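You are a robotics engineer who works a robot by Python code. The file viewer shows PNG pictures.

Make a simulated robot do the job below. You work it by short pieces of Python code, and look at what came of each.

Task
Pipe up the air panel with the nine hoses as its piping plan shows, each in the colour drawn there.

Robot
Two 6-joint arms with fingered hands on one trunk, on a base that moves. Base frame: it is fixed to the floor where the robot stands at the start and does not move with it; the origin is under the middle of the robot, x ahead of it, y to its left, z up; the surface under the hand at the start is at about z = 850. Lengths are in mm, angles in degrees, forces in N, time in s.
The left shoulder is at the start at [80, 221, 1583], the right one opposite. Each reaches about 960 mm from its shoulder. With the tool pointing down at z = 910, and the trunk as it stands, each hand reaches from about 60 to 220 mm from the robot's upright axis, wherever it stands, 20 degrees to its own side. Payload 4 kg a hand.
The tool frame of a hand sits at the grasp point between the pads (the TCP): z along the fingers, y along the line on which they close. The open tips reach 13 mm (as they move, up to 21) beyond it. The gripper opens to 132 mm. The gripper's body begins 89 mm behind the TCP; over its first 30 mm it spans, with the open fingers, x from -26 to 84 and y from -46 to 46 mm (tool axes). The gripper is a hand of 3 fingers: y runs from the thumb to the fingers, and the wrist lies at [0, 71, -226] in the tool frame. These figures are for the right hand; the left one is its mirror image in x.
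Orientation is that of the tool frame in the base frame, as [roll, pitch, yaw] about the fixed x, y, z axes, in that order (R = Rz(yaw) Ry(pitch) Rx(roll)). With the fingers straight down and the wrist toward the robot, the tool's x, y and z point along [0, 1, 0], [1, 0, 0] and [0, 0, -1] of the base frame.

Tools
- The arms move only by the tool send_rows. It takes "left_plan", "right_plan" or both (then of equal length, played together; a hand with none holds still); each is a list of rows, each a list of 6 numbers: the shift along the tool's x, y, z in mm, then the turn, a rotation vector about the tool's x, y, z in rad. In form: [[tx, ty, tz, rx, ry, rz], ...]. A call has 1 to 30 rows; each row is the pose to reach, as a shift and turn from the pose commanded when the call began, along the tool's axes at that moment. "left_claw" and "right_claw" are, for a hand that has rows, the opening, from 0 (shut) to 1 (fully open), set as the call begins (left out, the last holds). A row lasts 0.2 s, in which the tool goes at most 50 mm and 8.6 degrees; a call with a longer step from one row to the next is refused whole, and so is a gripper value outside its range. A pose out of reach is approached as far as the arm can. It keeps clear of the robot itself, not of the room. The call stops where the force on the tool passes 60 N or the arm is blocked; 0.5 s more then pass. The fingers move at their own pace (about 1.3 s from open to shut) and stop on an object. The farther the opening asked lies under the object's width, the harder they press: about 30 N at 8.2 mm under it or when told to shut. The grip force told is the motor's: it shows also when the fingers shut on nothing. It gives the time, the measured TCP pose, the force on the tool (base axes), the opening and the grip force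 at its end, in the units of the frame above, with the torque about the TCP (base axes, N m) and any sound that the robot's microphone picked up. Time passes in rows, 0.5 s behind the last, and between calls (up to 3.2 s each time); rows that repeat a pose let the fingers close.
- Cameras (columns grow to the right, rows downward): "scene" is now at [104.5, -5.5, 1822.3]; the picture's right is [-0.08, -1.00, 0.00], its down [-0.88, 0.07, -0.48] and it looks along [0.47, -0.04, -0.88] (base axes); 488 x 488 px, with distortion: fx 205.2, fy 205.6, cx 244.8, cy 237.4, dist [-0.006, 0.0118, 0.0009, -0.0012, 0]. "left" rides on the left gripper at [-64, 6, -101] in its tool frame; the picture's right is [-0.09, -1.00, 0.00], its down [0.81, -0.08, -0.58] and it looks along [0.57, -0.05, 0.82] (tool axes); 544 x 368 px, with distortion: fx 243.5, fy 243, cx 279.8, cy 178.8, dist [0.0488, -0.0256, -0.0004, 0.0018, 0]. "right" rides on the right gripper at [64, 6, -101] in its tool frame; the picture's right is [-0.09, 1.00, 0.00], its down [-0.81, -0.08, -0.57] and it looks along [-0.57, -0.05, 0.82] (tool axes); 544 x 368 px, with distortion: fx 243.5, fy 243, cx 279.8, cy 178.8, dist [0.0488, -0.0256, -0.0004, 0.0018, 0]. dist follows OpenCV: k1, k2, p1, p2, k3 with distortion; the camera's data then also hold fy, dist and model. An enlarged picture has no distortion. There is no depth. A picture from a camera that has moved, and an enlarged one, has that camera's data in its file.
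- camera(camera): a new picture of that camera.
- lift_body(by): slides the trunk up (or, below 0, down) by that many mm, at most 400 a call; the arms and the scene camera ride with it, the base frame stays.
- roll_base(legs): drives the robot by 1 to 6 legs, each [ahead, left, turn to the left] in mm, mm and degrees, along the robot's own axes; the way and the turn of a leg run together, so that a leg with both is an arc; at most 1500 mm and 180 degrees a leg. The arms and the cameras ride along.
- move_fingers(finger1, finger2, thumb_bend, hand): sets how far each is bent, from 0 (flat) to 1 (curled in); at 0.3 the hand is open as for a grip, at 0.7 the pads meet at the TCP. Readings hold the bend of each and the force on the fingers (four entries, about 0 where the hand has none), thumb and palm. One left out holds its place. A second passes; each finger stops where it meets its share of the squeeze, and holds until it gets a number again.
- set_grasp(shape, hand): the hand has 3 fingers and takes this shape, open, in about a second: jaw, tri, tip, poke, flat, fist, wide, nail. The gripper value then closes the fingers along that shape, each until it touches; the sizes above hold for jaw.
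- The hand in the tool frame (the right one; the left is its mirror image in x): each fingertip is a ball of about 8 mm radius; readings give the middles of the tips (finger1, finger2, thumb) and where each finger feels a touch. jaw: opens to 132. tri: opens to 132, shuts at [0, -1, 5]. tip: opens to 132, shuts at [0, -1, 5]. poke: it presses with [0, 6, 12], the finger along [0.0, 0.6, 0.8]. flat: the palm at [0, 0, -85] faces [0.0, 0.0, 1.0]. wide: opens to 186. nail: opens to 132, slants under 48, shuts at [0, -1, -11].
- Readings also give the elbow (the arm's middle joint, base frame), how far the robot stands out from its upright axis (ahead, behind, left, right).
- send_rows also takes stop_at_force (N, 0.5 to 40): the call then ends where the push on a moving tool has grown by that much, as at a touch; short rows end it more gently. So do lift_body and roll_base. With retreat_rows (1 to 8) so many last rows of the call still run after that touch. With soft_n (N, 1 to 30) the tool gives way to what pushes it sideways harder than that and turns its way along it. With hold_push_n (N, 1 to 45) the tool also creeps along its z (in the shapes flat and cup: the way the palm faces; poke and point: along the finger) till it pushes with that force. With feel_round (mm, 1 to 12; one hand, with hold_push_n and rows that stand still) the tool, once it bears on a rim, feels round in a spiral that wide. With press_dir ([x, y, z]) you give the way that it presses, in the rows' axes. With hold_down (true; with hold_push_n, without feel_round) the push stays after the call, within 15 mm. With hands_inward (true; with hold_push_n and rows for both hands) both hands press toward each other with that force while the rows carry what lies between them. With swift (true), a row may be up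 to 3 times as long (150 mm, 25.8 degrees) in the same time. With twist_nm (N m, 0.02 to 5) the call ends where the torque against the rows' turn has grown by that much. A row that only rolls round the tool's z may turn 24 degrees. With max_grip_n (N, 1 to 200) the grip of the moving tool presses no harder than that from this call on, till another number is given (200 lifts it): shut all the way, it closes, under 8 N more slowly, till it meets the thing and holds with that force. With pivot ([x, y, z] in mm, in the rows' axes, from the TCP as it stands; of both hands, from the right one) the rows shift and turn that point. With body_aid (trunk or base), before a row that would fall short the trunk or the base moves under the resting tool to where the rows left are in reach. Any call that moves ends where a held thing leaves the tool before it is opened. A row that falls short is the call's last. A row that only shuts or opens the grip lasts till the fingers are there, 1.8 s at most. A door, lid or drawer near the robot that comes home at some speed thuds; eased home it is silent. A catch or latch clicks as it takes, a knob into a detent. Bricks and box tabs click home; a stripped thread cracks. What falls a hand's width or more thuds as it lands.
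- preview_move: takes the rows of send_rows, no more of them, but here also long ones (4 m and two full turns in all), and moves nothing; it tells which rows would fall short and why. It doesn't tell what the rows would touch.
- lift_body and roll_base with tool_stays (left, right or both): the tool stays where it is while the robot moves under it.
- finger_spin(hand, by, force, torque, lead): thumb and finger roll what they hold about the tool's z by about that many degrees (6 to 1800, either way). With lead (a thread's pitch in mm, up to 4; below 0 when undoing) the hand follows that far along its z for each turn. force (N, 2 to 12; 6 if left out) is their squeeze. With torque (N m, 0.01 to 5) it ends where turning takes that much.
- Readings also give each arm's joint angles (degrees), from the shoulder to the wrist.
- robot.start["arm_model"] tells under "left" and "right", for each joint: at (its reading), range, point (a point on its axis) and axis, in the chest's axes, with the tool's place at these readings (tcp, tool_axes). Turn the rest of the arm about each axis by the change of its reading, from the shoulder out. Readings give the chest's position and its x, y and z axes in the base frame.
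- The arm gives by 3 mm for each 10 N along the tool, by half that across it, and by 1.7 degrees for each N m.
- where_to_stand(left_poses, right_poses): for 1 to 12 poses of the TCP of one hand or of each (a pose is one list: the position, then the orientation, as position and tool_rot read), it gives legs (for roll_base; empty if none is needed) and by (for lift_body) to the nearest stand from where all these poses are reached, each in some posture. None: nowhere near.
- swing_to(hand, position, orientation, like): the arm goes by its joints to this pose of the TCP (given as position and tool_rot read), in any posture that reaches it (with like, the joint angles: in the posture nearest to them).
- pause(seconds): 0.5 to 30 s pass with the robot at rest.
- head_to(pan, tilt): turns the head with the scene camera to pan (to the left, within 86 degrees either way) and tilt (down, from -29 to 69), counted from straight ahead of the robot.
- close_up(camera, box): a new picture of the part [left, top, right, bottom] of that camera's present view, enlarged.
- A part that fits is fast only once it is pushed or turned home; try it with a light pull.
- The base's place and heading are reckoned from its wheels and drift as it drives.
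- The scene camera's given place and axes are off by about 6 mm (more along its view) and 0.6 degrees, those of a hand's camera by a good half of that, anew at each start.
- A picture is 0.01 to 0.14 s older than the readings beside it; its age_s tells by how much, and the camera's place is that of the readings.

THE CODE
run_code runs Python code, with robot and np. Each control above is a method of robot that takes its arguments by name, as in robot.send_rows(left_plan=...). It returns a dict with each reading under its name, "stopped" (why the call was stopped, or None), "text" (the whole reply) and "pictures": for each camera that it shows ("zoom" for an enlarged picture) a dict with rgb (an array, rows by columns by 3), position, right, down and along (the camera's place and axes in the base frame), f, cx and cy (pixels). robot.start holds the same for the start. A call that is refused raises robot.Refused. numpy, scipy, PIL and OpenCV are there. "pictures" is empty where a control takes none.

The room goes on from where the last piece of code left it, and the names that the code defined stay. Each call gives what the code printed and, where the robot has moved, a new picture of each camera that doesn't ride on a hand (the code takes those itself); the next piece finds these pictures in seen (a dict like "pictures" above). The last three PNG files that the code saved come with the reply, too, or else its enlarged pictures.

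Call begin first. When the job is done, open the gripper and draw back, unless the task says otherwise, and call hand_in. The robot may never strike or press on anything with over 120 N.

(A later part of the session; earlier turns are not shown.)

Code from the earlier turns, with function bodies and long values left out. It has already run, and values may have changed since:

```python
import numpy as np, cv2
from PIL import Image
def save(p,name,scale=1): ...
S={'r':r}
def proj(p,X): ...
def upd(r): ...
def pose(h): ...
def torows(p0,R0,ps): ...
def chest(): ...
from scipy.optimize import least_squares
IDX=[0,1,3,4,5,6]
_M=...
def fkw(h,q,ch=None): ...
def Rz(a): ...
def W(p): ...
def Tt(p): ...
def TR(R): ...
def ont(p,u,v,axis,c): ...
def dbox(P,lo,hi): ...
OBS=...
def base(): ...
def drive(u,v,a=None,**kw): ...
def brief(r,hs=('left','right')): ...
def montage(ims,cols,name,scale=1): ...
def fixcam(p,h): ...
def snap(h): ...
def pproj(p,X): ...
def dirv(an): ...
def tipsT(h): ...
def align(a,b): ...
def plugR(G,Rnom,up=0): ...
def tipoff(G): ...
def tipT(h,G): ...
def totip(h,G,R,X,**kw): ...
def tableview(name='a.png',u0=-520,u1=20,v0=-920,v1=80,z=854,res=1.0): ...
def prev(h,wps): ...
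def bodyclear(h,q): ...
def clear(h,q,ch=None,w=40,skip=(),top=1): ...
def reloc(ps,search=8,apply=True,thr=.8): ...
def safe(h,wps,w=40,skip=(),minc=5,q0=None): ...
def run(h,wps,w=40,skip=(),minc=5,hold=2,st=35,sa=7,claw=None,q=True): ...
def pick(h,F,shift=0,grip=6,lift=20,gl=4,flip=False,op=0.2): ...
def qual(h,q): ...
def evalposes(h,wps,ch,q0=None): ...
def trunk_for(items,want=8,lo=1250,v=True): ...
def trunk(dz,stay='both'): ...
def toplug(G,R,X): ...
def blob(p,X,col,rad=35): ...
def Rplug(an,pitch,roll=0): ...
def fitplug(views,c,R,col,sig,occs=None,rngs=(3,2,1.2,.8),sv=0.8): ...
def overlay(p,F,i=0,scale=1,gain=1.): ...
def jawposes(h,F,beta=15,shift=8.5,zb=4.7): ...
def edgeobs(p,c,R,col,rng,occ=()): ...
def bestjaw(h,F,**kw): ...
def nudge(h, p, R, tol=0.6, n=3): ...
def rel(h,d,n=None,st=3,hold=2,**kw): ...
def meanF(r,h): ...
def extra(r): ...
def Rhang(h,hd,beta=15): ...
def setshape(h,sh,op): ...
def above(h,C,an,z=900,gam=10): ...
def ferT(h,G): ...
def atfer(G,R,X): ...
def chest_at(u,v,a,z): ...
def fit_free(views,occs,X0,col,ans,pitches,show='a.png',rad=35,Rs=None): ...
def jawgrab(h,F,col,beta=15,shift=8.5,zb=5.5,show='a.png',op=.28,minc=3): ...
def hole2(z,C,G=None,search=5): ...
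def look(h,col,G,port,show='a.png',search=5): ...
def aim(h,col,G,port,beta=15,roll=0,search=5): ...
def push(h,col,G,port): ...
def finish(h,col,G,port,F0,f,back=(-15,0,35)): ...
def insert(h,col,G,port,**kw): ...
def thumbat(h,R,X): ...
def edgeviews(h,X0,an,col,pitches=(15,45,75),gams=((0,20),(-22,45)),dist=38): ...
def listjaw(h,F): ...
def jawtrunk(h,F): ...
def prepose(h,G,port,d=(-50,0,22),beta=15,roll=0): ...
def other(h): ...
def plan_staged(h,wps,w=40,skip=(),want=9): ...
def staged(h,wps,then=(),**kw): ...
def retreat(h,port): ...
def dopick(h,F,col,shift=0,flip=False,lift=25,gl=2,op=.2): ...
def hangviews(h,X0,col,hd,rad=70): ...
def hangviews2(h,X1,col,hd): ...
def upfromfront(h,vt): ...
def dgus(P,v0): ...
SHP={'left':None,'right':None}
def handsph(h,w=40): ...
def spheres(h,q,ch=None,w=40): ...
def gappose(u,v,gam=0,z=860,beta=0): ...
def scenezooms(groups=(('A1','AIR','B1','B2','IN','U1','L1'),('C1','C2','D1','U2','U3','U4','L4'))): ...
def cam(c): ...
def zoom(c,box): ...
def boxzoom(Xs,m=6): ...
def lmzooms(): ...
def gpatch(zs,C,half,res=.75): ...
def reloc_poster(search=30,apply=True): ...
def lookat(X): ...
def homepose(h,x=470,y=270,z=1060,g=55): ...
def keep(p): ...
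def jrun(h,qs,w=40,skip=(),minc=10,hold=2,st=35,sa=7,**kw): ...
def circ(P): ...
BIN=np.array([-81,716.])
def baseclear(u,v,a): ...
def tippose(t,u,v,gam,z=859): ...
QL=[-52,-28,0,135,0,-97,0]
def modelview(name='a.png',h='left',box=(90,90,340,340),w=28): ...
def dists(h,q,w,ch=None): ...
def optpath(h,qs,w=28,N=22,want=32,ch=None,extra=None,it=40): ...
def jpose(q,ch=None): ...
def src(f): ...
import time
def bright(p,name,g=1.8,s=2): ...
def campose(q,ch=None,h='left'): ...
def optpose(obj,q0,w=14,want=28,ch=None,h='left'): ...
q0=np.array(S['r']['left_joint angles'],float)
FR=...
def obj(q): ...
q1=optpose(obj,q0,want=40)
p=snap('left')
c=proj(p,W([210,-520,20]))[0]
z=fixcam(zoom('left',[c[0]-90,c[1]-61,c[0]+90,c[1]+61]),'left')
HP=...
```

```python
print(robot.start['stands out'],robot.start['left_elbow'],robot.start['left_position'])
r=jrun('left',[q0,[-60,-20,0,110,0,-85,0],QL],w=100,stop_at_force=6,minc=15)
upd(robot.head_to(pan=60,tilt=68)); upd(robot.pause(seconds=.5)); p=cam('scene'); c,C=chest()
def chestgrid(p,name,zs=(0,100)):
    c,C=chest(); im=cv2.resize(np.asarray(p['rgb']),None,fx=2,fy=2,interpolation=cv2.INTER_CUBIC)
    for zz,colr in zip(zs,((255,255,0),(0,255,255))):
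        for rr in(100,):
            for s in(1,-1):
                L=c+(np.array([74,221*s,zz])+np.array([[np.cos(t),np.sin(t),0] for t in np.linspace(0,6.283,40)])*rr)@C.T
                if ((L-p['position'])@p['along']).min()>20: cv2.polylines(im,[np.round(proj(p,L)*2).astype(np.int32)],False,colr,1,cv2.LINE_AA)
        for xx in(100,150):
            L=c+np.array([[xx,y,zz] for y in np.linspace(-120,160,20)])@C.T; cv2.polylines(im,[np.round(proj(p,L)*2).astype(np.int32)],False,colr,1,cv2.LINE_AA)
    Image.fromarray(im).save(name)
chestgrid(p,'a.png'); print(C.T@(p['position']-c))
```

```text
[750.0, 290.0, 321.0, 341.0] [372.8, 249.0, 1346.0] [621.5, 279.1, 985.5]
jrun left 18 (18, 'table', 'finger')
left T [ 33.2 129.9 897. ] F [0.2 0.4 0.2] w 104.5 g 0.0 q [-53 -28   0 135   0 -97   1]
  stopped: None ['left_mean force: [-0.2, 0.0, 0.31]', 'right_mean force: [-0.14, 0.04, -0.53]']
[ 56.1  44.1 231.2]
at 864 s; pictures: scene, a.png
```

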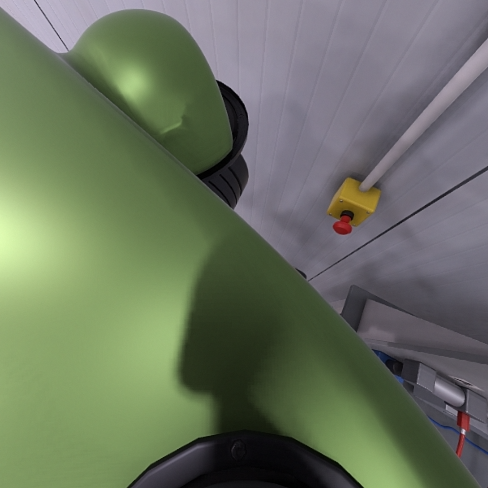

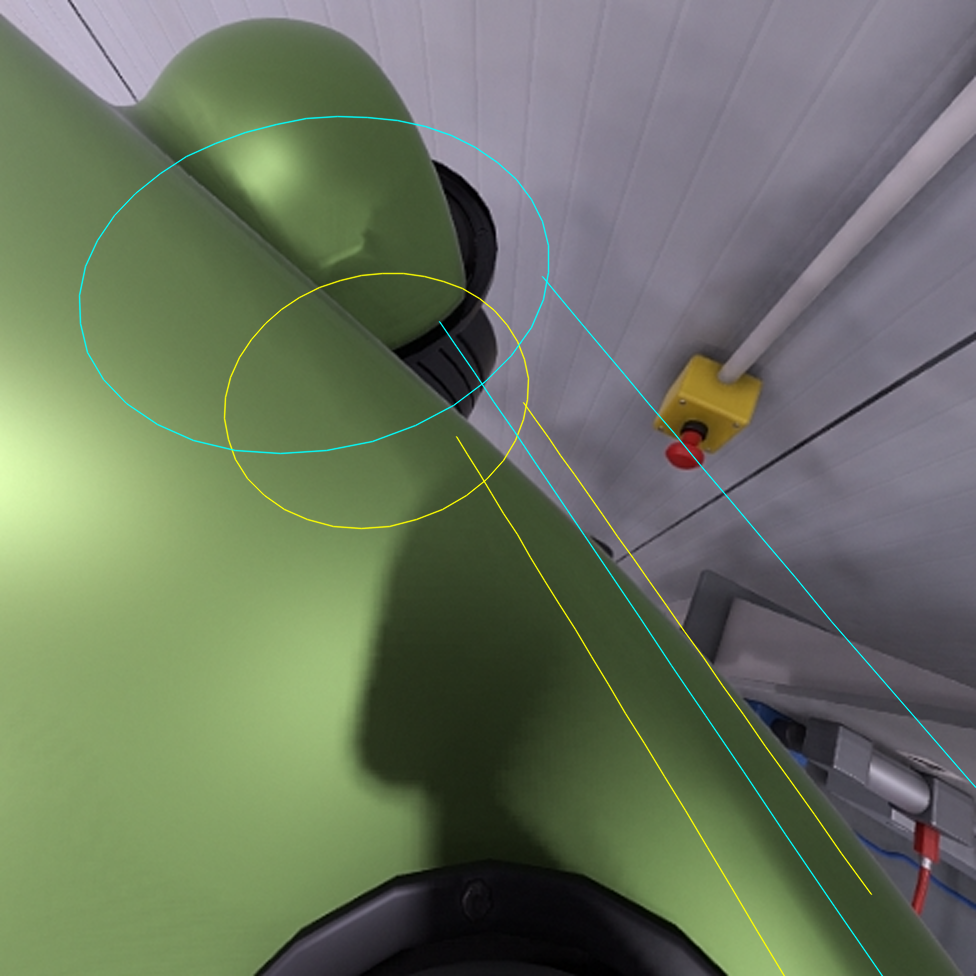

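```python
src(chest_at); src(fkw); print(OBS['wall'](np.array([[200.,-300,100]])),OBS['wallR'](np.array([[200.,-800,100]])))
UOBS=('table','legRL','legFL','barL','barB','apron','wall')
def basef(u,v,a):
    pts=[]
    for sx,cx in((1,145),(-1,-210)):
        for sy in(1,-1): pts+=[[cx+80*sx*np.cos(x),sy*(148+80*np.sin(x))] for x in np.linspace(0,np.pi/2,10)]
    pts+=[[x,s*228] for x in np.linspace(-210,145,12) for s in(1,-1)]+[[x,y] for x in(225,-290) for y in np.linspace(-148,148,7)]
    P=np.array(pts)@Rz(a)[:2,:2].T+[u,v]; P3=np.c_[P,np.zeros(len(P))]
    return np.array([np.linalg.norm(P-BIN,axis=1).min()-120,dbox(P3,[-455,-70,-1],[185,-17,1]).min(),dbox(P3,[112,-72,-1],[188,2,1]).min(),dbox(P3,[-450,-72,-1],[-378,2,1]).min(),285-P[:,0].max()])
def udists(h,q,b,cz,w=14):
    ch=chest_at(*b,cz); C,r,nm=spheres(h,q,ch,w); P=Tt(C); D=[OBS[k](P)-r for k in UOBS]; D[-1]=D[-1]+20
    L=(P-[b[0],b[1],0])@Rz(b[2]); D.append(dbox(L,[-290,-228,-1],[225,228,300])-r)
    fl=P[:,2]-r; fl[15:30]+=25; D.append(fl)
    return np.array(D),P,nm
UN=UOBS+('base','floor')
def ureport(h,q,b,cz,w=14):
    D,P,nm=udists(h,q,b,cz,w); o=sorted([(int(d.min()),k,nm[d.argmin()]) for d,k in zip(D,UN)]); return o[:4]
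def full(x): q=np.zeros(7); q[IDX]=x; return q
def standopt(h,tipt,X,b0,q0,want=20,extra=None,cz=750):
    rng=_M[h]['rng'][IDX]
    def f(x):
        b=x[:3]; q=full(x[3:]); D,P,nm=udists(h,q,b,cz); p_,R_,_=fkw(h,q,chest_at(*b,cz)); t=Tt(p_+R_@tipt)
        return np.r_[(t-X)*2,np.sqrt((np.maximum(want-D,0)**2).sum(1)+1e-6)*2,np.maximum(25-basef(*b),0)*3,max(0,116+want-P[0,1])*3,np.maximum(6-np.minimum(x[3:]-rng[:,0],rng[:,1]-x[3:]),0)*6,max(0,15-abs(x[7]))*1,max(0,18-x[5])*3,extra(q,TR(R_)) if extra else [],(x-np.r_[b0,np.array(q0)[IDX]])*.01]
    s=least_squares(f,np.r_[b0,np.array(q0,float)[IDX]],max_nfev=120); b=s.x[:3]; q=full(s.x[3:]); p_,R_,_=fkw(h,q,chest_at(*b,cz))
    print('cost %.0f'%s.cost,'base',np.round(b),basef(*b).round(),'q',np.round(q),'tip',np.round(Tt(p_+R_@tipt)),'z',TR(R_)[:,2].round(2).tolist(),'y',TR(R_)[:,1].round(2).tolist(),ureport(h,q,b,cz)); return b,q,s.cost
for X in([275,-330,10],[250,-400,10],[230,-440,10]):
    for q7 in(0,90,-90,160):
        standopt('left',np.array([0,0,5.]),np.array(X,float),[-150,270,-105],[20,30,0,25,-60,-40,q7])
```

```text
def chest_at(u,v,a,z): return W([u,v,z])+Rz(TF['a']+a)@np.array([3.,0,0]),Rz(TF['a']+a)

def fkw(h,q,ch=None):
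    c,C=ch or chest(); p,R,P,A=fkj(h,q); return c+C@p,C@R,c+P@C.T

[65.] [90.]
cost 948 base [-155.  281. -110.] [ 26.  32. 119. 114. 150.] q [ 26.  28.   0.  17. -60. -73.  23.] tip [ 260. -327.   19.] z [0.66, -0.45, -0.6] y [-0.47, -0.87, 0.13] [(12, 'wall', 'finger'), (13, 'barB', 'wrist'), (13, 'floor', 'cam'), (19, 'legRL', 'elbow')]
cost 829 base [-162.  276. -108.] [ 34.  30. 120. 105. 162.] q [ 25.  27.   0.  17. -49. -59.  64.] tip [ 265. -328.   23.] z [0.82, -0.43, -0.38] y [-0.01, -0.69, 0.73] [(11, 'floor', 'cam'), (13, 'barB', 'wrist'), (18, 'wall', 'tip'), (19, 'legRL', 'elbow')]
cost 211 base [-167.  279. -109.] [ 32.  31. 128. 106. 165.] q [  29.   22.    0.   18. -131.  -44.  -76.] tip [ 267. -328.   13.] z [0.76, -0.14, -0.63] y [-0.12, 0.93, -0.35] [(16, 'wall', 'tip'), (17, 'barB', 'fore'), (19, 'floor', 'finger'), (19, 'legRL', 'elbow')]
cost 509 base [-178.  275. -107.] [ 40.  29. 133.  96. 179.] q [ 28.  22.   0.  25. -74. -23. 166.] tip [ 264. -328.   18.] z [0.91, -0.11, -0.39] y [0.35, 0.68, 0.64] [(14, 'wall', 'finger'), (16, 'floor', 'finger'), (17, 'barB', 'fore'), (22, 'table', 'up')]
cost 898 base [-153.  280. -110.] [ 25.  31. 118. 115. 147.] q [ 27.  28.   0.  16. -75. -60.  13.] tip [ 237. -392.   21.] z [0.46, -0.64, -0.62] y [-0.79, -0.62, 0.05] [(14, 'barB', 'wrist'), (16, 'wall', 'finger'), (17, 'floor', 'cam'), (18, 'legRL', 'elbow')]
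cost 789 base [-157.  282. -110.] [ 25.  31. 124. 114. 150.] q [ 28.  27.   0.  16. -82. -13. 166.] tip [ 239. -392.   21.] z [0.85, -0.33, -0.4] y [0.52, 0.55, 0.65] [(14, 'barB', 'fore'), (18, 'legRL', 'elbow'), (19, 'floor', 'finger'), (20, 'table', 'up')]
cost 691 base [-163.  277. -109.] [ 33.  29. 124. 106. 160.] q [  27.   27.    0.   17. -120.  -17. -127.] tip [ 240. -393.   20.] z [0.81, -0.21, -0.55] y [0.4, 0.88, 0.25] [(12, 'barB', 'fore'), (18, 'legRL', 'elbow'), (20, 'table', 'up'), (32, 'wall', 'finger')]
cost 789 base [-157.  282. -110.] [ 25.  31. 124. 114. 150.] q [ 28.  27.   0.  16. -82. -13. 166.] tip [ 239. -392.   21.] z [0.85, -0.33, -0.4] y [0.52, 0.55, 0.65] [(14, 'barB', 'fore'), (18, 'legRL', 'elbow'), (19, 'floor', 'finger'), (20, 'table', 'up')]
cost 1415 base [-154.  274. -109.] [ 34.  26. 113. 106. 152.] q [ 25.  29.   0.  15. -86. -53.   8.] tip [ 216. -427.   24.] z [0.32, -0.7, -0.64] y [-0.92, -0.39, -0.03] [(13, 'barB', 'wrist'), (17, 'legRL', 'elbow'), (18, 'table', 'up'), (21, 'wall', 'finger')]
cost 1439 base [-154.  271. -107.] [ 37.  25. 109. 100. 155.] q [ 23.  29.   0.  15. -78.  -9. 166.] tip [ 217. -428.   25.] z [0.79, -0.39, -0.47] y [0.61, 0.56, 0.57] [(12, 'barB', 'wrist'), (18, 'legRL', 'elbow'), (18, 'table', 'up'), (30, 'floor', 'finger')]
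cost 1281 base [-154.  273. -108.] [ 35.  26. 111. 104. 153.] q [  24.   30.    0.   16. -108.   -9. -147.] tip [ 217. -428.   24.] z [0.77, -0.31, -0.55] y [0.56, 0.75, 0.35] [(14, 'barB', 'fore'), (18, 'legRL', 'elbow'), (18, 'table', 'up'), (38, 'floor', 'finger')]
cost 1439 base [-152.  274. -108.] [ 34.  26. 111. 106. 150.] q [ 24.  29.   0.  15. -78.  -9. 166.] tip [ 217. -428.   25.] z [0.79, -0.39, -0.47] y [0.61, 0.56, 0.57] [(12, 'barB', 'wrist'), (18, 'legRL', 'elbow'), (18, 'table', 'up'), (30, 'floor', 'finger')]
at 864 s; pictures: none, as the robot has not moved
```

```python
SHP['left']='jaw'
FT=np.array([12,8,5.])
def ex(q,R): return np.r_[(R[2,1]-.02)*60,max(0,R[2,0]+.4)*60]
for X in([264,-345,9],[256,-372,9],[250,-400,9]):
  for q0_ in([29,22,0,18,-131,-44,-76],[27,27,0,17,-80,-40,-110]):
    b,q,c_=standopt('left',FT,np.array(X,float),[-160,275,-108],q0_,want=20,extra=ex,cz=748)
```

```text
cost 410 base [-167.  285. -111.] [ 25.  34. 134. 115. 159.] q [  33.   21.    0.   18. -158.  -29.  -98.] tip [ 253. -344.   11.] z [0.85, -0.36, -0.38] y [0.44, 0.88, 0.17] [(14, 'wall', 'tip'), (19, 'barB', 'fore'), (19, 'legRL', 'elbow'), (22, 'floor', 'cam')]
cost 411 base [-167.  285. -111.] [ 25.  34. 134. 115. 159.] q [  33.   21.    0.   18. -158.  -29.  -98.] tip [ 253. -344.   11.] z [0.85, -0.36, -0.38] y [0.44, 0.88, 0.17] [(14, 'wall', 'tip'), (19, 'barB', 'fore'), (19, 'legRL', 'elbow'), (22, 'floor', 'cam')]
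cost 376 base [-164.  281. -110.] [ 29.  32. 128. 110. 160.] q [  29.   25.    0.   17. -138.  -27. -102.] tip [ 246. -368.   14.] z [0.82, -0.23, -0.52] y [0.3, 0.95, 0.06] [(14, 'barB', 'fore'), (16, 'wall', 'tip'), (19, 'legRL', 'elbow'), (22, 'table', 'up')]
cost 377 base [-164.  281. -110.] [ 29.  32. 128. 110. 160.] q [  29.   25.    0.   17. -138.  -27. -102.] tip [ 246. -368.   14.] z [0.82, -0.23, -0.52] y [0.3, 0.95, 0.06] [(14, 'barB', 'fore'), (16, 'wall', 'tip'), (19, 'legRL', 'elbow'), (22, 'table', 'up')]
cost 793 base [-162.  277. -109.] [ 33.  29. 122. 106. 160.] q [  27.   27.    0.   17. -134.  -24. -102.] tip [ 239. -392.   19.] z [0.79, -0.23, -0.57] y [0.29, 0.96, 0.02] [(12, 'barB', 'fore'), (18, 'legRL', 'elbow'), (20, 'table', 'up'), (23, 'wall', 'tip')]
cost 793 base [-162.  277. -109.] [ 33.  29. 122. 106. 159.] q [  27.   27.    0.   17. -134.  -24. -102.] tip [ 239. -392.   19.] z [0.79, -0.23, -0.57] y [0.29, 0.96, 0.02] [(12, 'barB', 'fore'), (18, 'legRL', 'elbow'), (20, 'table', 'up'), (23, 'wall', 'tip')]
at 864 s; pictures: none, as the robot has not moved
```

```python
SHP['left']=None
upd(robot.send_rows(left_plan=[[0]*6]*2,left_claw=.15)); upd(robot.head_to(pan=-14,tilt=62))
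trunk(1582-chest()[0][2],stay=None)
drive(-260,318); drive(-433,342,-31); drive(-640,350,-31)
lookat([0,-300,1200]); reloc_poster(); brief(S['r']); print(base())
```

```text
base [-258.7  318.8  -31.2] None [310.0, 290.0, 414.0, 826.0]
base [-433.3  339.   -30.9] None [309.0, 290.0, 413.0, 826.0]
base [-638.4  351.7  -30.9] None [306.0, 290.0, 412.0, 827.0]
poster n 14 shift [2.56, -0.63, -0.1] med 0.16
left T [-423.4  177.1 1094.5] F [ 0.1 -0.3  0.6] w 19.2 g 0.0 q [-53 -28   0 135   0 -96   1]
right T [-899.4 -435.  1226. ] F [-0.5 -0.2  0.1] w 33.8 g 0.0 q [ 80   0   0 112   0 -62   0]
  stopped: None ['left_mean force: [0.25, -0.03, 0.09]', 'right_mean force: [0.27, -0.05, -0.12]']
[-642.1  351.3  -30.8]
at 879 s; pictures: scene, 846_zoom.png, 848_zoom.png
```

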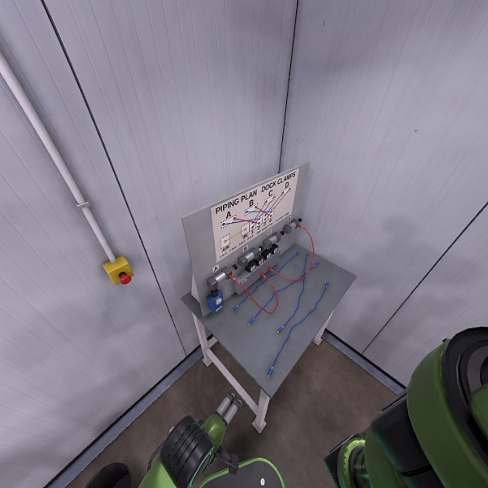

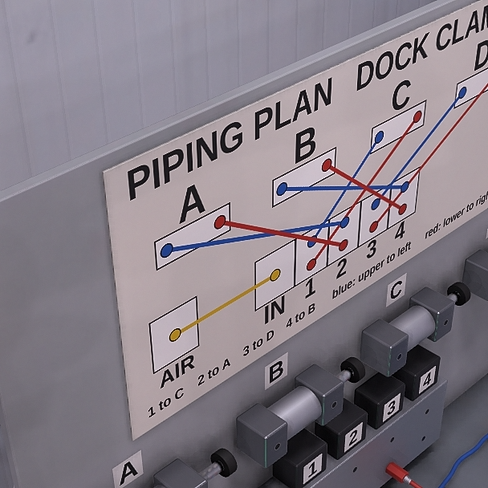

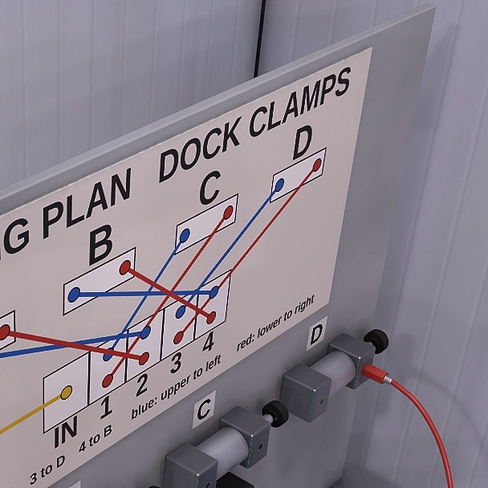

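```python
ims=[]
for pan in(85,-85):
    upd(robot.head_to(pan=pan,tilt=50)); upd(robot.pause(seconds=.5)); ims.append(np.asarray(cam('scene')['rgb']))
montage(ims,2,'a.png')
QH=np.array([20,0,0,20,-138,-30,-102.]); QRL=np.array([-25,35,0,120,0,-85,0.])
for h,q in(('left',QH),('right',QRL)):
  for cz in(1582,748):
    p_,R_,P=fkw(h,q,chest_at(-270,280,-110,cz)); print(h,cz,Tt(p_).round(),TR(R_)[:,2],'elbow',Tt(P[2]).round(),'wrist',Tt(P[4]).round(),ureport(h,q,(-270,280,-110),cz))
print([basef(u,280,-110).round() for u in(-640,-500,-400,-270,-164)])
```

```text
left 1582 [ 60. -83. 716.] [ 0.8 -0.2 -0.6] elbow [ -89.   93. 1208.] wrist [-90.  10. 874.] [(-75, 'apron', 'palm'), (-55, 'table', 'palm'), (51, 'legRL', 'finger'), (206, 'wall', 'finger')]
left 748 [  60.  -83. -118.] [ 0.8 -0.2 -0.6] elbow [-89.  93. 374.] wrist [-90.  10.  40.] [(-106, 'floor', 'finger'), (-35, 'base', 'fore'), (20, 'table', 'up'), (31, 'barL', 'fore')]
right 1582 [-446. -376. 1604.] [ 0.1 -0.9  0.3] elbow [-483.   37. 1298.] wrist [-467. -140. 1592.] [(386, 'table', 'elbow'), (391, 'apron', 'elbow'), (391, 'legFL', 'elbow'), (653, 'wall', 'cam')]
right 748 [-446. -376.  770.] [ 0.1 -0.9  0.3] elbow [-483.   37.  464.] wrist [-467. -140.  758.] [(-26, 'table', 'finger'), (-25, 'apron', 'wrist'), (-4, 'legFL', 'fore'), (118, 'base', 'elbow')]
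[array([253.,  66., 574.,  56., 634.]), array([157.,  30., 442.,  11., 494.]), array([109.,  30., 348.,  33., 394.]), array([ 66.,  30., 227.,  73., 264.]), array([ 30.,  30., 128., 110., 158.])]
at 885 s; pictures: scene, a.png
```

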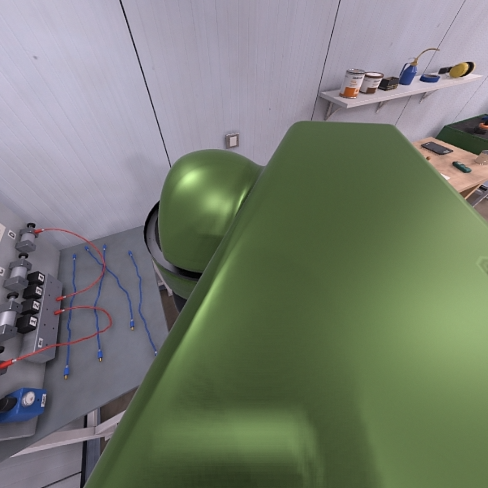

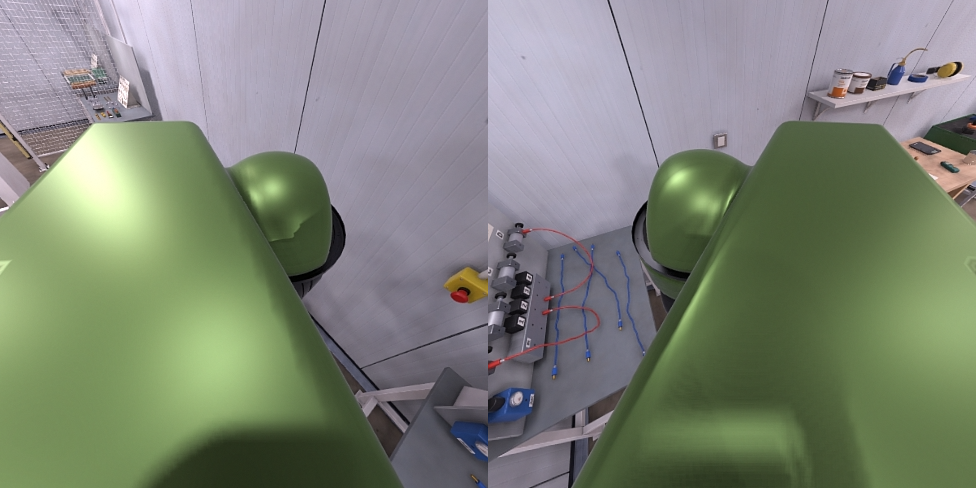

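```python
UOBS=('table','legRL','legFL','barL','barB','apron','estop','panel','wall'); UN=UOBS+('base','floor')
def optpath2(h,xs,b,w=14,N=14,want=40,it=30):
    xs=np.array([np.r_[np.array(q,float)[IDX],cz/10] for q,cz in xs]); L=np.r_[0,np.cumsum(np.linalg.norm(np.diff(xs,axis=0),axis=1))]; t=np.linspace(0,L[-1],N); Q0=np.stack([np.interp(t,L,xs[:,j]) for j in range(7)],1)
    rng=np.vstack([_M[h]['rng'][IDX],[68,165]]); wt=np.array([2,2,1.5,.8,1,.6,2])
    def one(x):
        q=full(x[:6]); D,P,nm=udists(h,q,b,x[6]*10,w); D[0,0]+=30; hin=np.maximum(want-D,0)
        return np.r_[np.sqrt((hin**2).sum(1)+1e-6),np.maximum(6-np.minimum(x-rng[:,0],rng[:,1]-x),0)*6,max(0,18-abs(x[4]))*3,max(0,18-x[2])*3,max(0,12-bodyclear(h,q))*3]
    m=len(one(Q0[0])); Dm=np.diff(np.eye(N),axis=0); Js=np.kron(Dm[:,1:-1],np.diag(wt))*.9
    def res(x):
        Q=np.vstack([Q0[0],x.reshape(-1,7),Q0[-1]]); return np.r_[np.concatenate([one(q) for q in Q[1:-1]]),(np.diff(Q,axis=0)*wt).ravel()*.9]
    def jac(x):
        X=x.reshape(-1,7); J=np.zeros(((N-2)*m,len(x)))
        for i,q in enumerate(X):
            f=one(q)
            for j in range(7): d=q.copy(); d[j]+=.05; J[i*m:(i+1)*m,i*7+j]=(one(d)-f)/.05
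        return np.vstack([J,Js])
    s=least_squares(res,Q0[1:-1].ravel(),jac,max_nfev=it); Q=np.vstack([Q0[0],s.x.reshape(-1,7),Q0[-1]]); out=[(full(x[:6]),x[6]*10) for x in Q]
    for (qa,za),(qb,zb) in zip(out,out[1:]):
        print(np.round(qb),round(zb),Tt(fkw(h,qb,chest_at(*b,zb))[0]).round(),'trunk first',ureport(h,qa,b,zb,w)[:2],'arm first',ureport(h,qb,b,za,w)[:2])
    return out
BE=(-290,300,-110)
QH=np.array([20,-10,0,22,-120,-30,-90.]); QU=np.array([22,25,0,75,-120,-35,-90.]); QRL=np.array([45,35,0,120,0,-85,0.])
for h,q,cz in(('left',QH,1582),('left',QU,748),('right',QRL,748)):
    p_,R_,P=fkw(h,q,chest_at(*BE,cz)); print(h,cz,Tt(p_).round(),TR(R_)[:,2],'elbow',Tt(P[2]).round(),'wrist',Tt(P[4]).round(),ureport(h,q,BE,cz),bodyclear(h,q))
t0=time.time(); PU=optpath2('left',[(QH,1582),(QH,1380),([22,-15,0,80,-120,-35,-90],1050),(QU,748)],BE); print(time.time()-t0)
```

```text
left 1582 [ 30. 127. 674.] [ 0.7  0.2 -0.7] elbow [-109.  178. 1206.] wrist [-110.  143.  864.] [(50, 'table', 'palm'), (72, 'apron', 'palm'), (86, 'panel', 'cam'), (135, 'legRL', 'cam')] 93.44798997543018
left 748 [  70. -558.  464.] [ 0.7 -0.7 -0.2] elbow [-102.  -42.  425.] wrist [ -90. -385.  448.] [(39, 'table', 'up'), (65, 'apron', 'up'), (82, 'base', 'elbow'), (112, 'panel', 'up')] 311.01391151205604
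right 748 [-1123.    24.   769.] [-0.9 -0.4  0.3] elbow [-747.  198.  464.] wrist [-909.  123.  758.] [(173, 'base', 'elbow'), (194, 'table', 'up'), (227, 'legFL', 'up'), (228, 'apron', 'up')] 363.7826206916327
[  20.   -9.    0.   25. -120.  -30.  -90.] 1507 [ 31.  86. 604.] trunk first [(73, 'table', 'wrist'), (89, 'panel', 'up')] arm first [(16, 'table', 'palm'), (35, 'apron', 'palm')]
[  20.   -9.    0.   29. -120.  -31.  -90.] 1431 [ 33.  46. 537.] trunk first [(64, 'table', 'wrist'), (81, 'apron', 'wrist')] arm first [(13, 'table', 'palm'), (26, 'apron', 'cam')]
[  20.   -8.    0.   32. -120.  -31.  -90.] 1359 [ 35.  -5. 478.] trunk first [(67, 'table', 'fore'), (86, 'apron', 'fore')] arm first [(7, 'table', 'fore'), (18, 'apron', 'wrist')]
[  21.   -6.    0.   36. -120.  -32.  -90.] 1287 [ 37. -57. 423.] trunk first [(60, 'table', 'fore'), (84, 'apron', 'fore')] arm first [(11, 'table', 'fore'), (25, 'apron', 'fore')]
[  21.   -5.    0.   40. -120.  -32.  -90.] 1216 [  39. -112.  375.] trunk first [(56, 'table', 'fore'), (77, 'apron', 'fore')] arm first [(14, 'table', 'fore'), (30, 'apron', 'fore')]
[  21.   -2.    0.   44. -120.  -32.  -90.] 1150 [  42. -183.  346.] trunk first [(61, 'table', 'fore'), (73, 'barL', 'finger')] arm first [(12, 'table', 'fore'), (23, 'apron', 'fore')]
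[  21.    1.    0.   49. -120.  -33.  -90.] 1085 [  46. -250.  325.] trunk first [(55, 'table', 'up'), (84, 'apron', 'up')] arm first [(18, 'table', 'fore'), (30, 'apron', 'fore')]
[  21.    3.    0.   53. -120.  -33.  -90.] 1019 [  49. -312.  311.] trunk first [(50, 'table', 'up'), (76, 'apron', 'up')] arm first [(27, 'table', 'up'), (49, 'apron', 'fore')]
[  21.    6.    0.   57. -120.  -33.  -90.] 954 [  53. -370.  305.] trunk first [(51, 'table', 'up'), (71, 'apron', 'up')] arm first [(27, 'table', 'up'), (46, 'apron', 'up')]
[  22.   10.    0.   62. -120.  -34.  -90.] 894 [  57. -427.  317.] trunk first [(43, 'table', 'up'), (70, 'apron', 'up')] arm first [(25, 'table', 'up'), (45, 'apron', 'up')]
[  22.   14.    0.   66. -120.  -34.  -90.] 839 [  62. -477.  342.] trunk first [(35, 'table', 'up'), (64, 'apron', 'up')] arm first [(29, 'table', 'up'), (54, 'apron', 'up')]
[  22.   19.    0.   71. -120.  -35.  -90.] 794 [  66. -526.  401.] trunk first [(35, 'table', 'up'), (64, 'apron', 'up')] arm first [(29, 'table', 'up'), (55, 'apron', 'up')]
[  22.   25.    0.   75. -120.  -35.  -90.] 748 [  70. -558.  464.] trunk first [(39, 'table', 'up'), (58, 'base', 'elbow')] arm first [(34, 'table', 'up'), (54, 'apron', 'up')]
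2.325289726257324
at 885 s; pictures: none, as the robot has not moved
```

```python
upd(robot.head_to(pan=0,tilt=55))
r=jrun('left',[[-20,-20,0,90,-40,-65,-30],QH],w=20,minc=30)
r=jrun('right',[QRL],w=34,minc=30)
drive(-642,330,-110); lookat([0,-300,1200]); reloc_poster(); print(base())
```

```text
jrun left 32 (213, 'table', 'finger')
left T [-410.5  631.3  673.9] F [-0.2  0.7 -0.1] w 19.2 g 0.1 q [  21  -11    0   24 -121  -29  -91]
  stopped: None ['left_mean force: [-0.4, 0.2, -0.12]', 'right_mean force: [-0.18, -0.31, -0.24]']
jrun right 16 (328, 'wallR', 'tip')
right T [-527.  -522.1 1599.4] F [-0.2  0.9 -0.8] w 33.8 g 0.1 q [ 45  35   0 120   0 -85   0]
  stopped: None ['left_mean force: [0.13, 0.04, -0.01]', 'right_mean force: [-0.13, -0.07, 0.06]']
base [-639.8  330.  -108.4] None [572.0, 290.0, 372.0, 713.0]
poster n 5 shift [15.22, 14.73, 1.0] med 0.22
[-642.   326.6 -109.4]
at 906 s; pictures: scene, 865_zoom.png, 867_zoom.png
```

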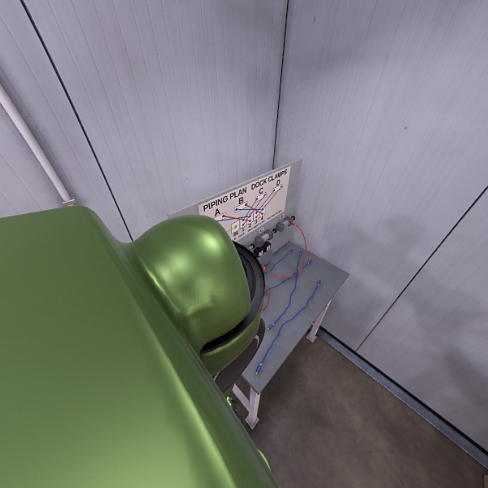

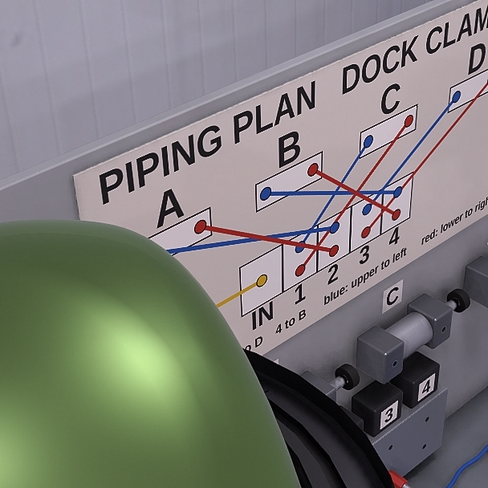

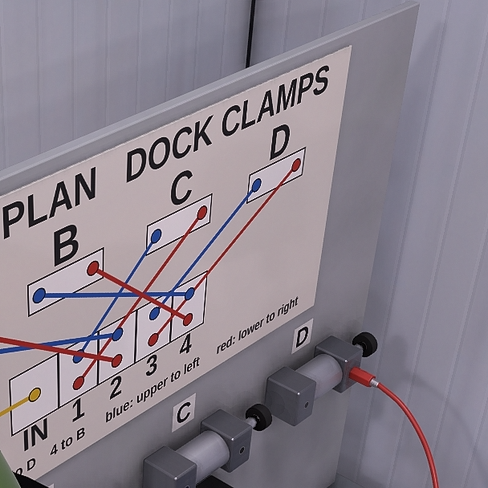

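```python
drive(-450,312,-110); drive(-290,302,-110); lookat([0,-400,1250]); reloc_poster(); print(base(),basef(*base()).round())
upd(robot.head_to(pan=30,tilt=60)); upd(robot.pause(seconds=.5))
def frameview(name='a.png',h='left',p=None,w=20,s=2,g=1.3,sph=True):
    p=p or cam('scene'); im=cv2.resize(np.clip(np.asarray(p['rgb'])*g,0,255).astype(np.uint8),None,fx=s,fy=s,interpolation=cv2.INTER_CUBIC)
    def line(a,b):
        L=W(np.linspace(a,b,30)); d=(L-p['position'])@p['along']; off=np.linalg.norm(L-p['position'],axis=1); L=L[(d>30)&(d/off>.45)]
        if len(L)>1: cv2.polylines(im,[np.round(proj(p,L)*s).astype(np.int32)],False,(255,255,0),1,cv2.LINE_AA)
    for a,b in[([-460,16,850],[191,16,850]),([-460,16,850],[-460,-860,850]),([132,-15,0],[132,-15,800]),([132,-55,0],[132,-55,800]),([-414,-19,229],[132,-19,229]),([-414,-51,229],[132,-51,229]),([136,-55,197],[136,-800,197]),([136,-55,229],[136,-800,229]),([288,-900,0],[288,300,0]),([0,0,850],[0,0,1476])]: line(a,b)
    for a,b in zip(HP,HP[1:]): line(a,b)
    if sph:
      C,r,nm=spheres(h,np.array(S['r'][h+'_joint angles'],float),w=w)
      for c,rr,n in zip(C,r,nm):
        d=(c-p['position'])@p['along']
        if d>300 and n in('fore','wrist','palm','cam','tip'): cv2.circle(im,tuple(np.round(proj(p,c)[0]*s).astype(int)),int(rr*p['f']/d*s),(0,255,255),1,cv2.LINE_AA)
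    Image.fromarray(im).save(name)
frameview()
```

```text
base [-458.8  313.4 -110.1] None [572.0, 290.0, 372.0, 715.0]
base [-290.5  303.2 -110.3] None [574.0, 290.0, 370.0, 719.0]
poster n 14 shift [-8.1, -0.96, -0.04] med 0.22
[-287.   303.6 -110.4] [ 48.  53. 251.  92. 280.]
at 914 s; pictures: scene, a.png
```

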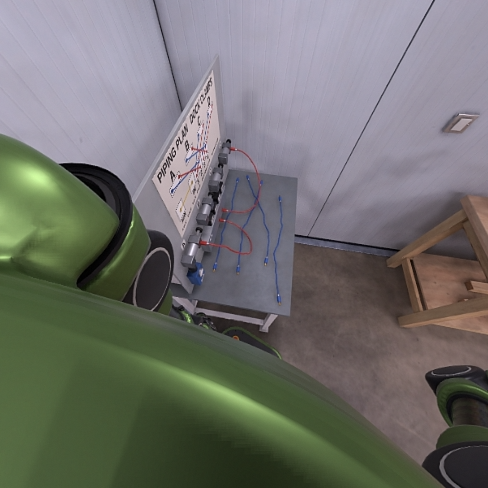

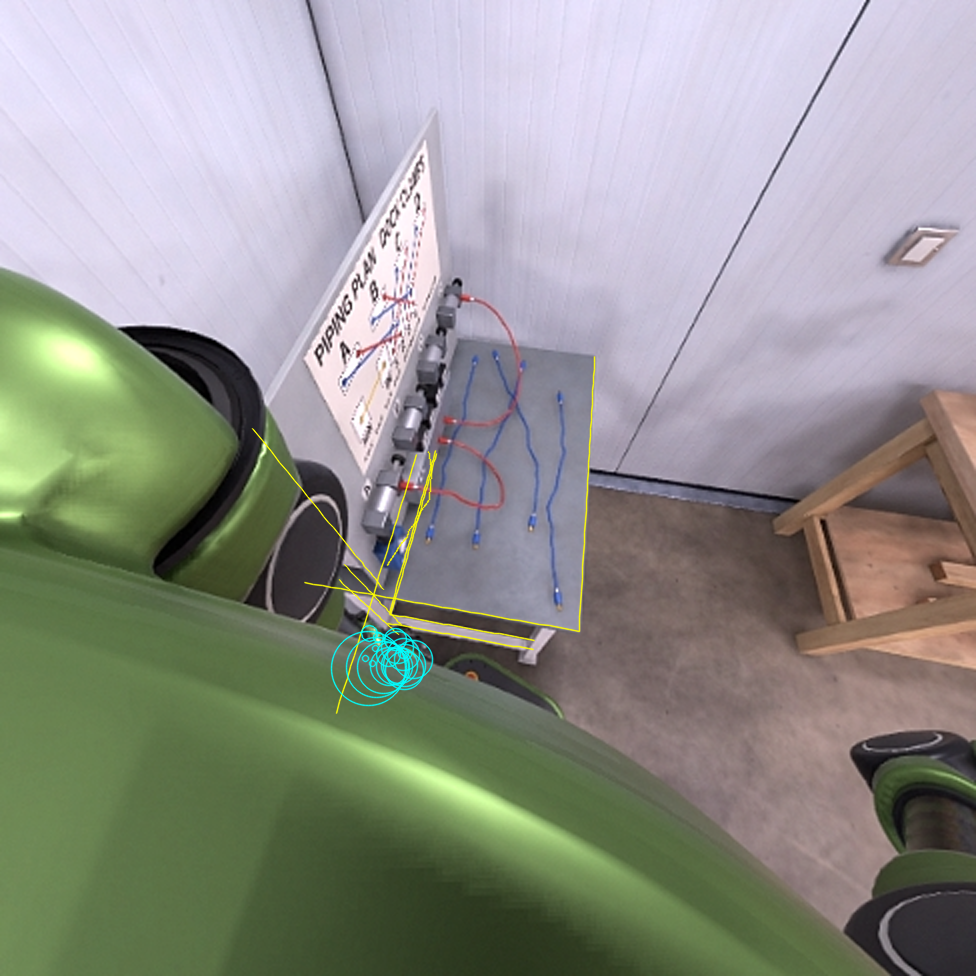

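```python
p=cam('scene'); print([ont(p,a/2,b/2,2,0).round() for a,b in[(778,525),(800,640)]],Tt(pose('right')[0]))
def stepu(h,q,cz,first='trunk',w=20,minc=15,**kw):
    b=base(); qa=np.array(S['r'][h+'_joint angles'],float); za=chest()[0][2]; fs=np.linspace(0,1,6)
    if first=='trunk': st=[(qa,za+(cz-za)*f) for f in fs]+[(qa+(q-qa)*f,cz) for f in fs]
    else: st=[(qa+(q-qa)*f,za) for f in fs]+[(q,za+(cz-za)*f) for f in fs]
    m=min(ureport(h,a,b,z_,w)[0] for a,z_ in st)
    if m[0]<minc: raise RuntimeError('unsafe %s'%(m,))
    def T_():
        dz=float(cz-chest()[0][2]); tr=S['r']['trunk travel left (down, up)']; dz=min(max(dz,tr[0]+1),tr[1])
        if abs(dz)>3:
            r=upd(robot.lift_body(by=dz))
            if r['stopped']: brief(r); raise RuntimeError('trunk stopped')
    def A_():
        if np.abs(q-qa).max()>.3: jrun(h,[q],w=w,minc=minc-10,stop_at_force=6,keepoff=False,hold=1,**kw)
    (T_(),A_()) if first=='trunk' else (A_(),T_())
    print('step',m,'trunk %.0f'%chest()[0][2])
for q,cz in PU[1:7]: stepu('left',q,cz)
frameview(); save(snap('left'),'b.png',1.5)
```

```text
[array([-1535.,  -804.,     0.]), array([-1528.,  -278.,     0.])] [-1118.9    29.9  1599.5]
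jrun left 2 (48, 'table', 'palm')
left T [ 36.2  90.6 606. ] F [-0.7  0.1  0.8] w 19.2 g 0.0 q [  22  -11    0   28 -120  -29  -92]
step (45, 'table', 'palm') trunk 1506
jrun left 2 (43, 'table', 'wrist')
left T [ 39.7  49.8 537.1] F [-0.2 -0.4 -0.6] w 19.2 g 0.1 q [  23   -9    0   30 -123  -30  -90]
step (41, 'table', 'wrist') trunk 1431
jrun left 2 (43, 'table', 'fore')
left T [ 37.5  -2.6 478.3] F [ 0.5  0.4 -0.6] w 19.2 g 0.1 q [  20   -8    0   33 -120  -31  -90]
step (42, 'table', 'fore') trunk 1360
jrun left 2 (45, 'table', 'fore')
left T [ 41.4 -52.5 425.7] F [ 0.1  0.9 -0.3] w 19.2 g 0.0 q [  21   -8    0   39 -120  -31  -91]
step (42, 'table', 'fore') trunk 1288
jrun left 2 (45, 'table', 'fore')
left T [  44.2 -107.9  376. ] F [ 0.4 -0.1 -0.4] w 19.2 g 0.0 q [  21   -6    0   42 -120  -31  -91]
step (41, 'table', 'fore') trunk 1216
jrun left 3 (45, 'table', 'fore')
left T [  48.5 -177.2  345.8] F [-0.5  0.1  0.5] w 19.2 g 0.1 q [  22   -4    0   46 -121  -32  -90]
step (42, 'table', 'fore') trunk 1149
at 940 s; pictures: scene, a.png, b.png
```

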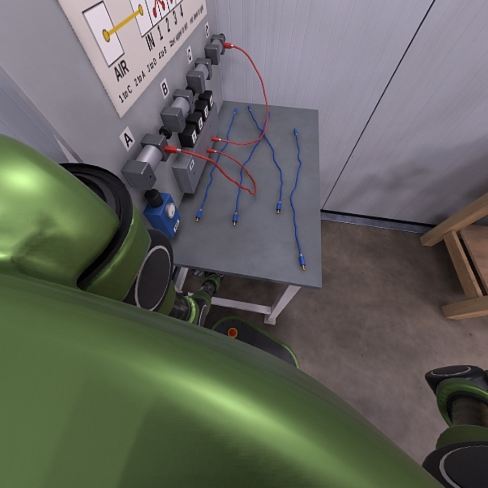

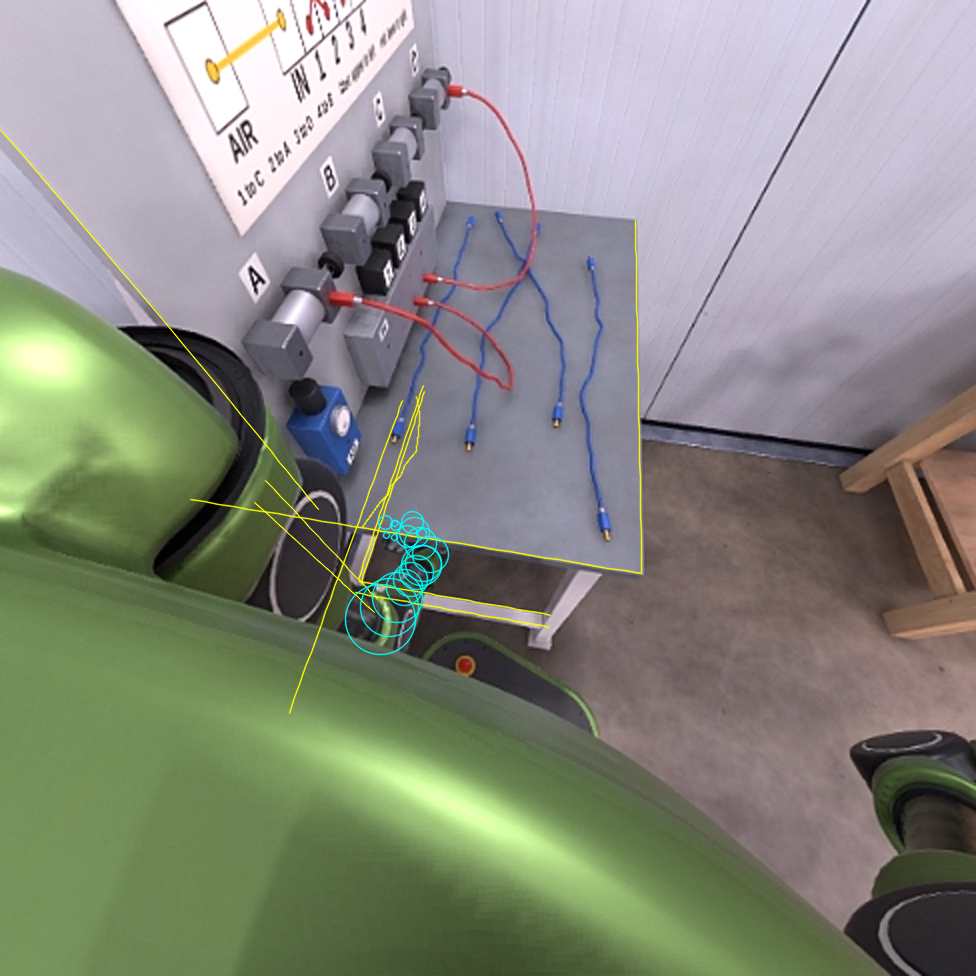

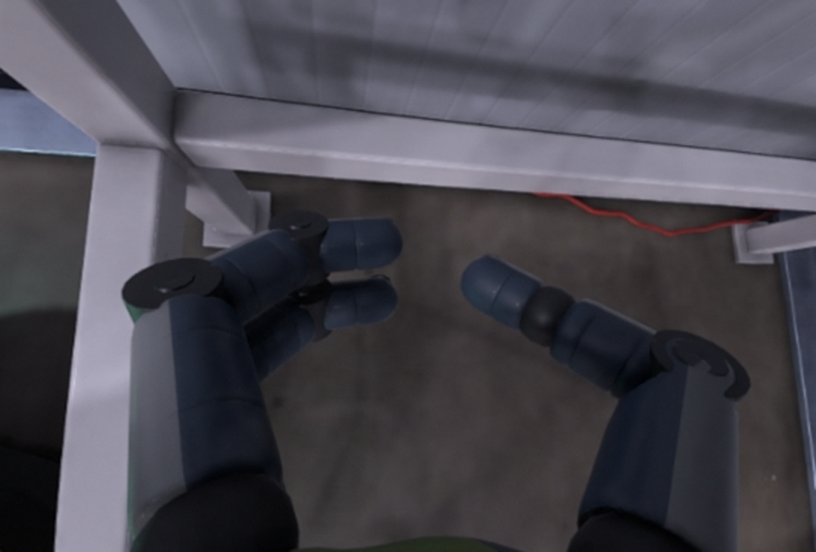

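```python
for q,cz in PU[7:11]: stepu('left',q,cz)
frameview()
```

```text
jrun left 3 (46, 'table', 'up')
left T [  51.1 -247.7  326.4] F [-0.   0.9  0. ] w 19.2 g 0.1 q [  22    0    0   49 -120  -32  -90]
step (44, 'table', 'up') trunk 1086
jrun left 3 (44, 'table', 'up')
left T [  55.  -306.6  311.8] F [ 0.2  0.  -0.7] w 19.2 g 0.1 q [  22    2    0   55 -119  -32  -91]
step (42, 'table', 'up') trunk 1021
jrun left 3 (45, 'table', 'up')
left T [  56.6 -363.5  302.5] F [0.  0.8 0. ] w 19.2 g 0.1 q [  22    5    0   59 -120  -33  -90]
step (41, 'table', 'up') trunk 952
jrun left 3 (43, 'table', 'up')
left T [  58.4 -422.5  317.5] F [-0.3 -0.3  0.1] w 19.2 g 0.0 q [  22    9    0   63 -120  -34  -90]
step (41, 'table', 'up') trunk 896
at 962 s; pictures: scene, a.png
```

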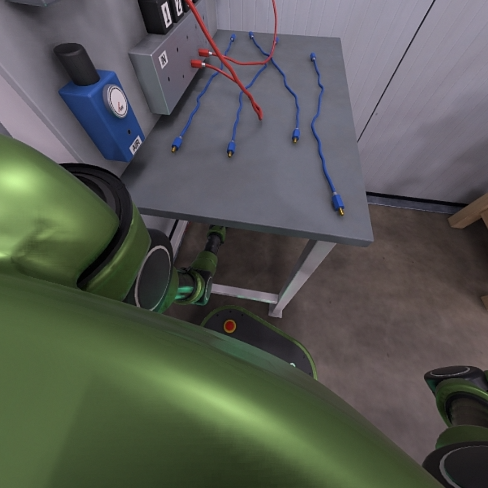

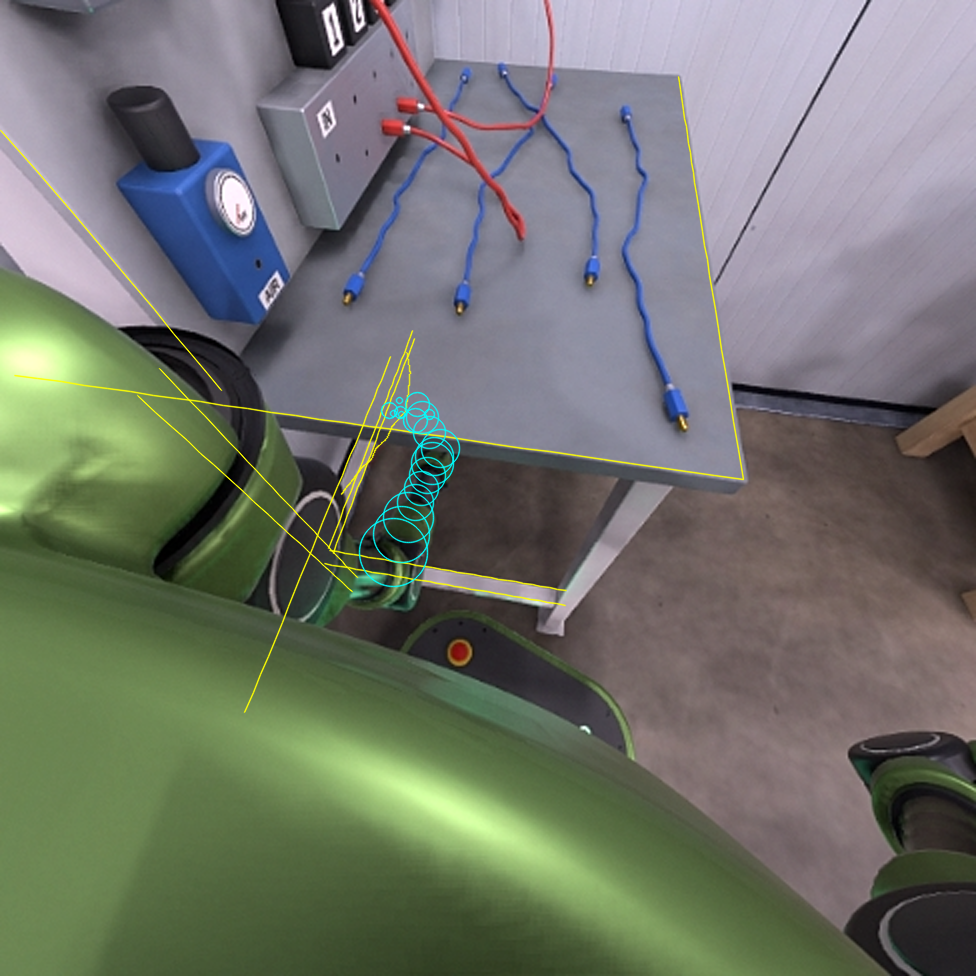

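```python
for q,cz in PU[11:13]: stepu('left',q,cz)
stepu('left',np.array([14,28,0,55,-130,-35,-95.]),748)
print(S['r']['trunk travel left (down, up)'],chest()[0],base())
BR=(-164,281,-110); q=np.array(S['r']['left_joint angles'],float)
for f in(0,.5,1): b=np.array(base())*(1-f)+np.array(BR)*f; print(ureport('left',q,b,chest()[0][2],20),basef(*b).round())
frameview(); bright(snap('left'),'b.png',1.4,1.5)
```

```text
jrun left 3 (41, 'table', 'up')
left T [  66.6 -471.8  339.9] F [ 0.2 -0.5 -0.1] w 19.2 g 0.1 q [  22   13    0   68 -118  -34  -92]
step (38, 'table', 'up') trunk 836
jrun left 4 (40, 'table', 'up')
left T [  66.6 -521.7  397.9] F [0.1 0.7 0.4] w 19.2 g 0.1 q [  22   19    0   72 -120  -35  -90]
step (38, 'table', 'up') trunk 794
jrun left 4 (43, 'table', 'up')
left T [ -21.6 -577.9  351.7] F [0.1 0.8 0.1] w 19.2 g 0.1 q [  14   27    0   57 -130  -34  -95]
step (38, 'table', 'up') trunk 749
[-1.0, 839.0] [514.2 607.6 749. ] [-287.   303.6 -110.4]
[(41, 'table', 'up'), (67, 'apron', 'up'), (88, 'base', 'elbow'), (112, 'panel', 'up')] [ 48.  53. 251.  92. 280.]
[(31, 'table', 'up'), (57, 'apron', 'up'), (81, 'panel', 'up'), (88, 'base', 'elbow')] [ 38.  42. 189. 100. 219.]
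[(20, 'table', 'up'), (46, 'apron', 'up'), (66, 'panel', 'up'), (67, 'legRL', 'up')] [ 29.  31. 128. 111. 158.]
at 980 s; pictures: scene, a.png, b.png
```

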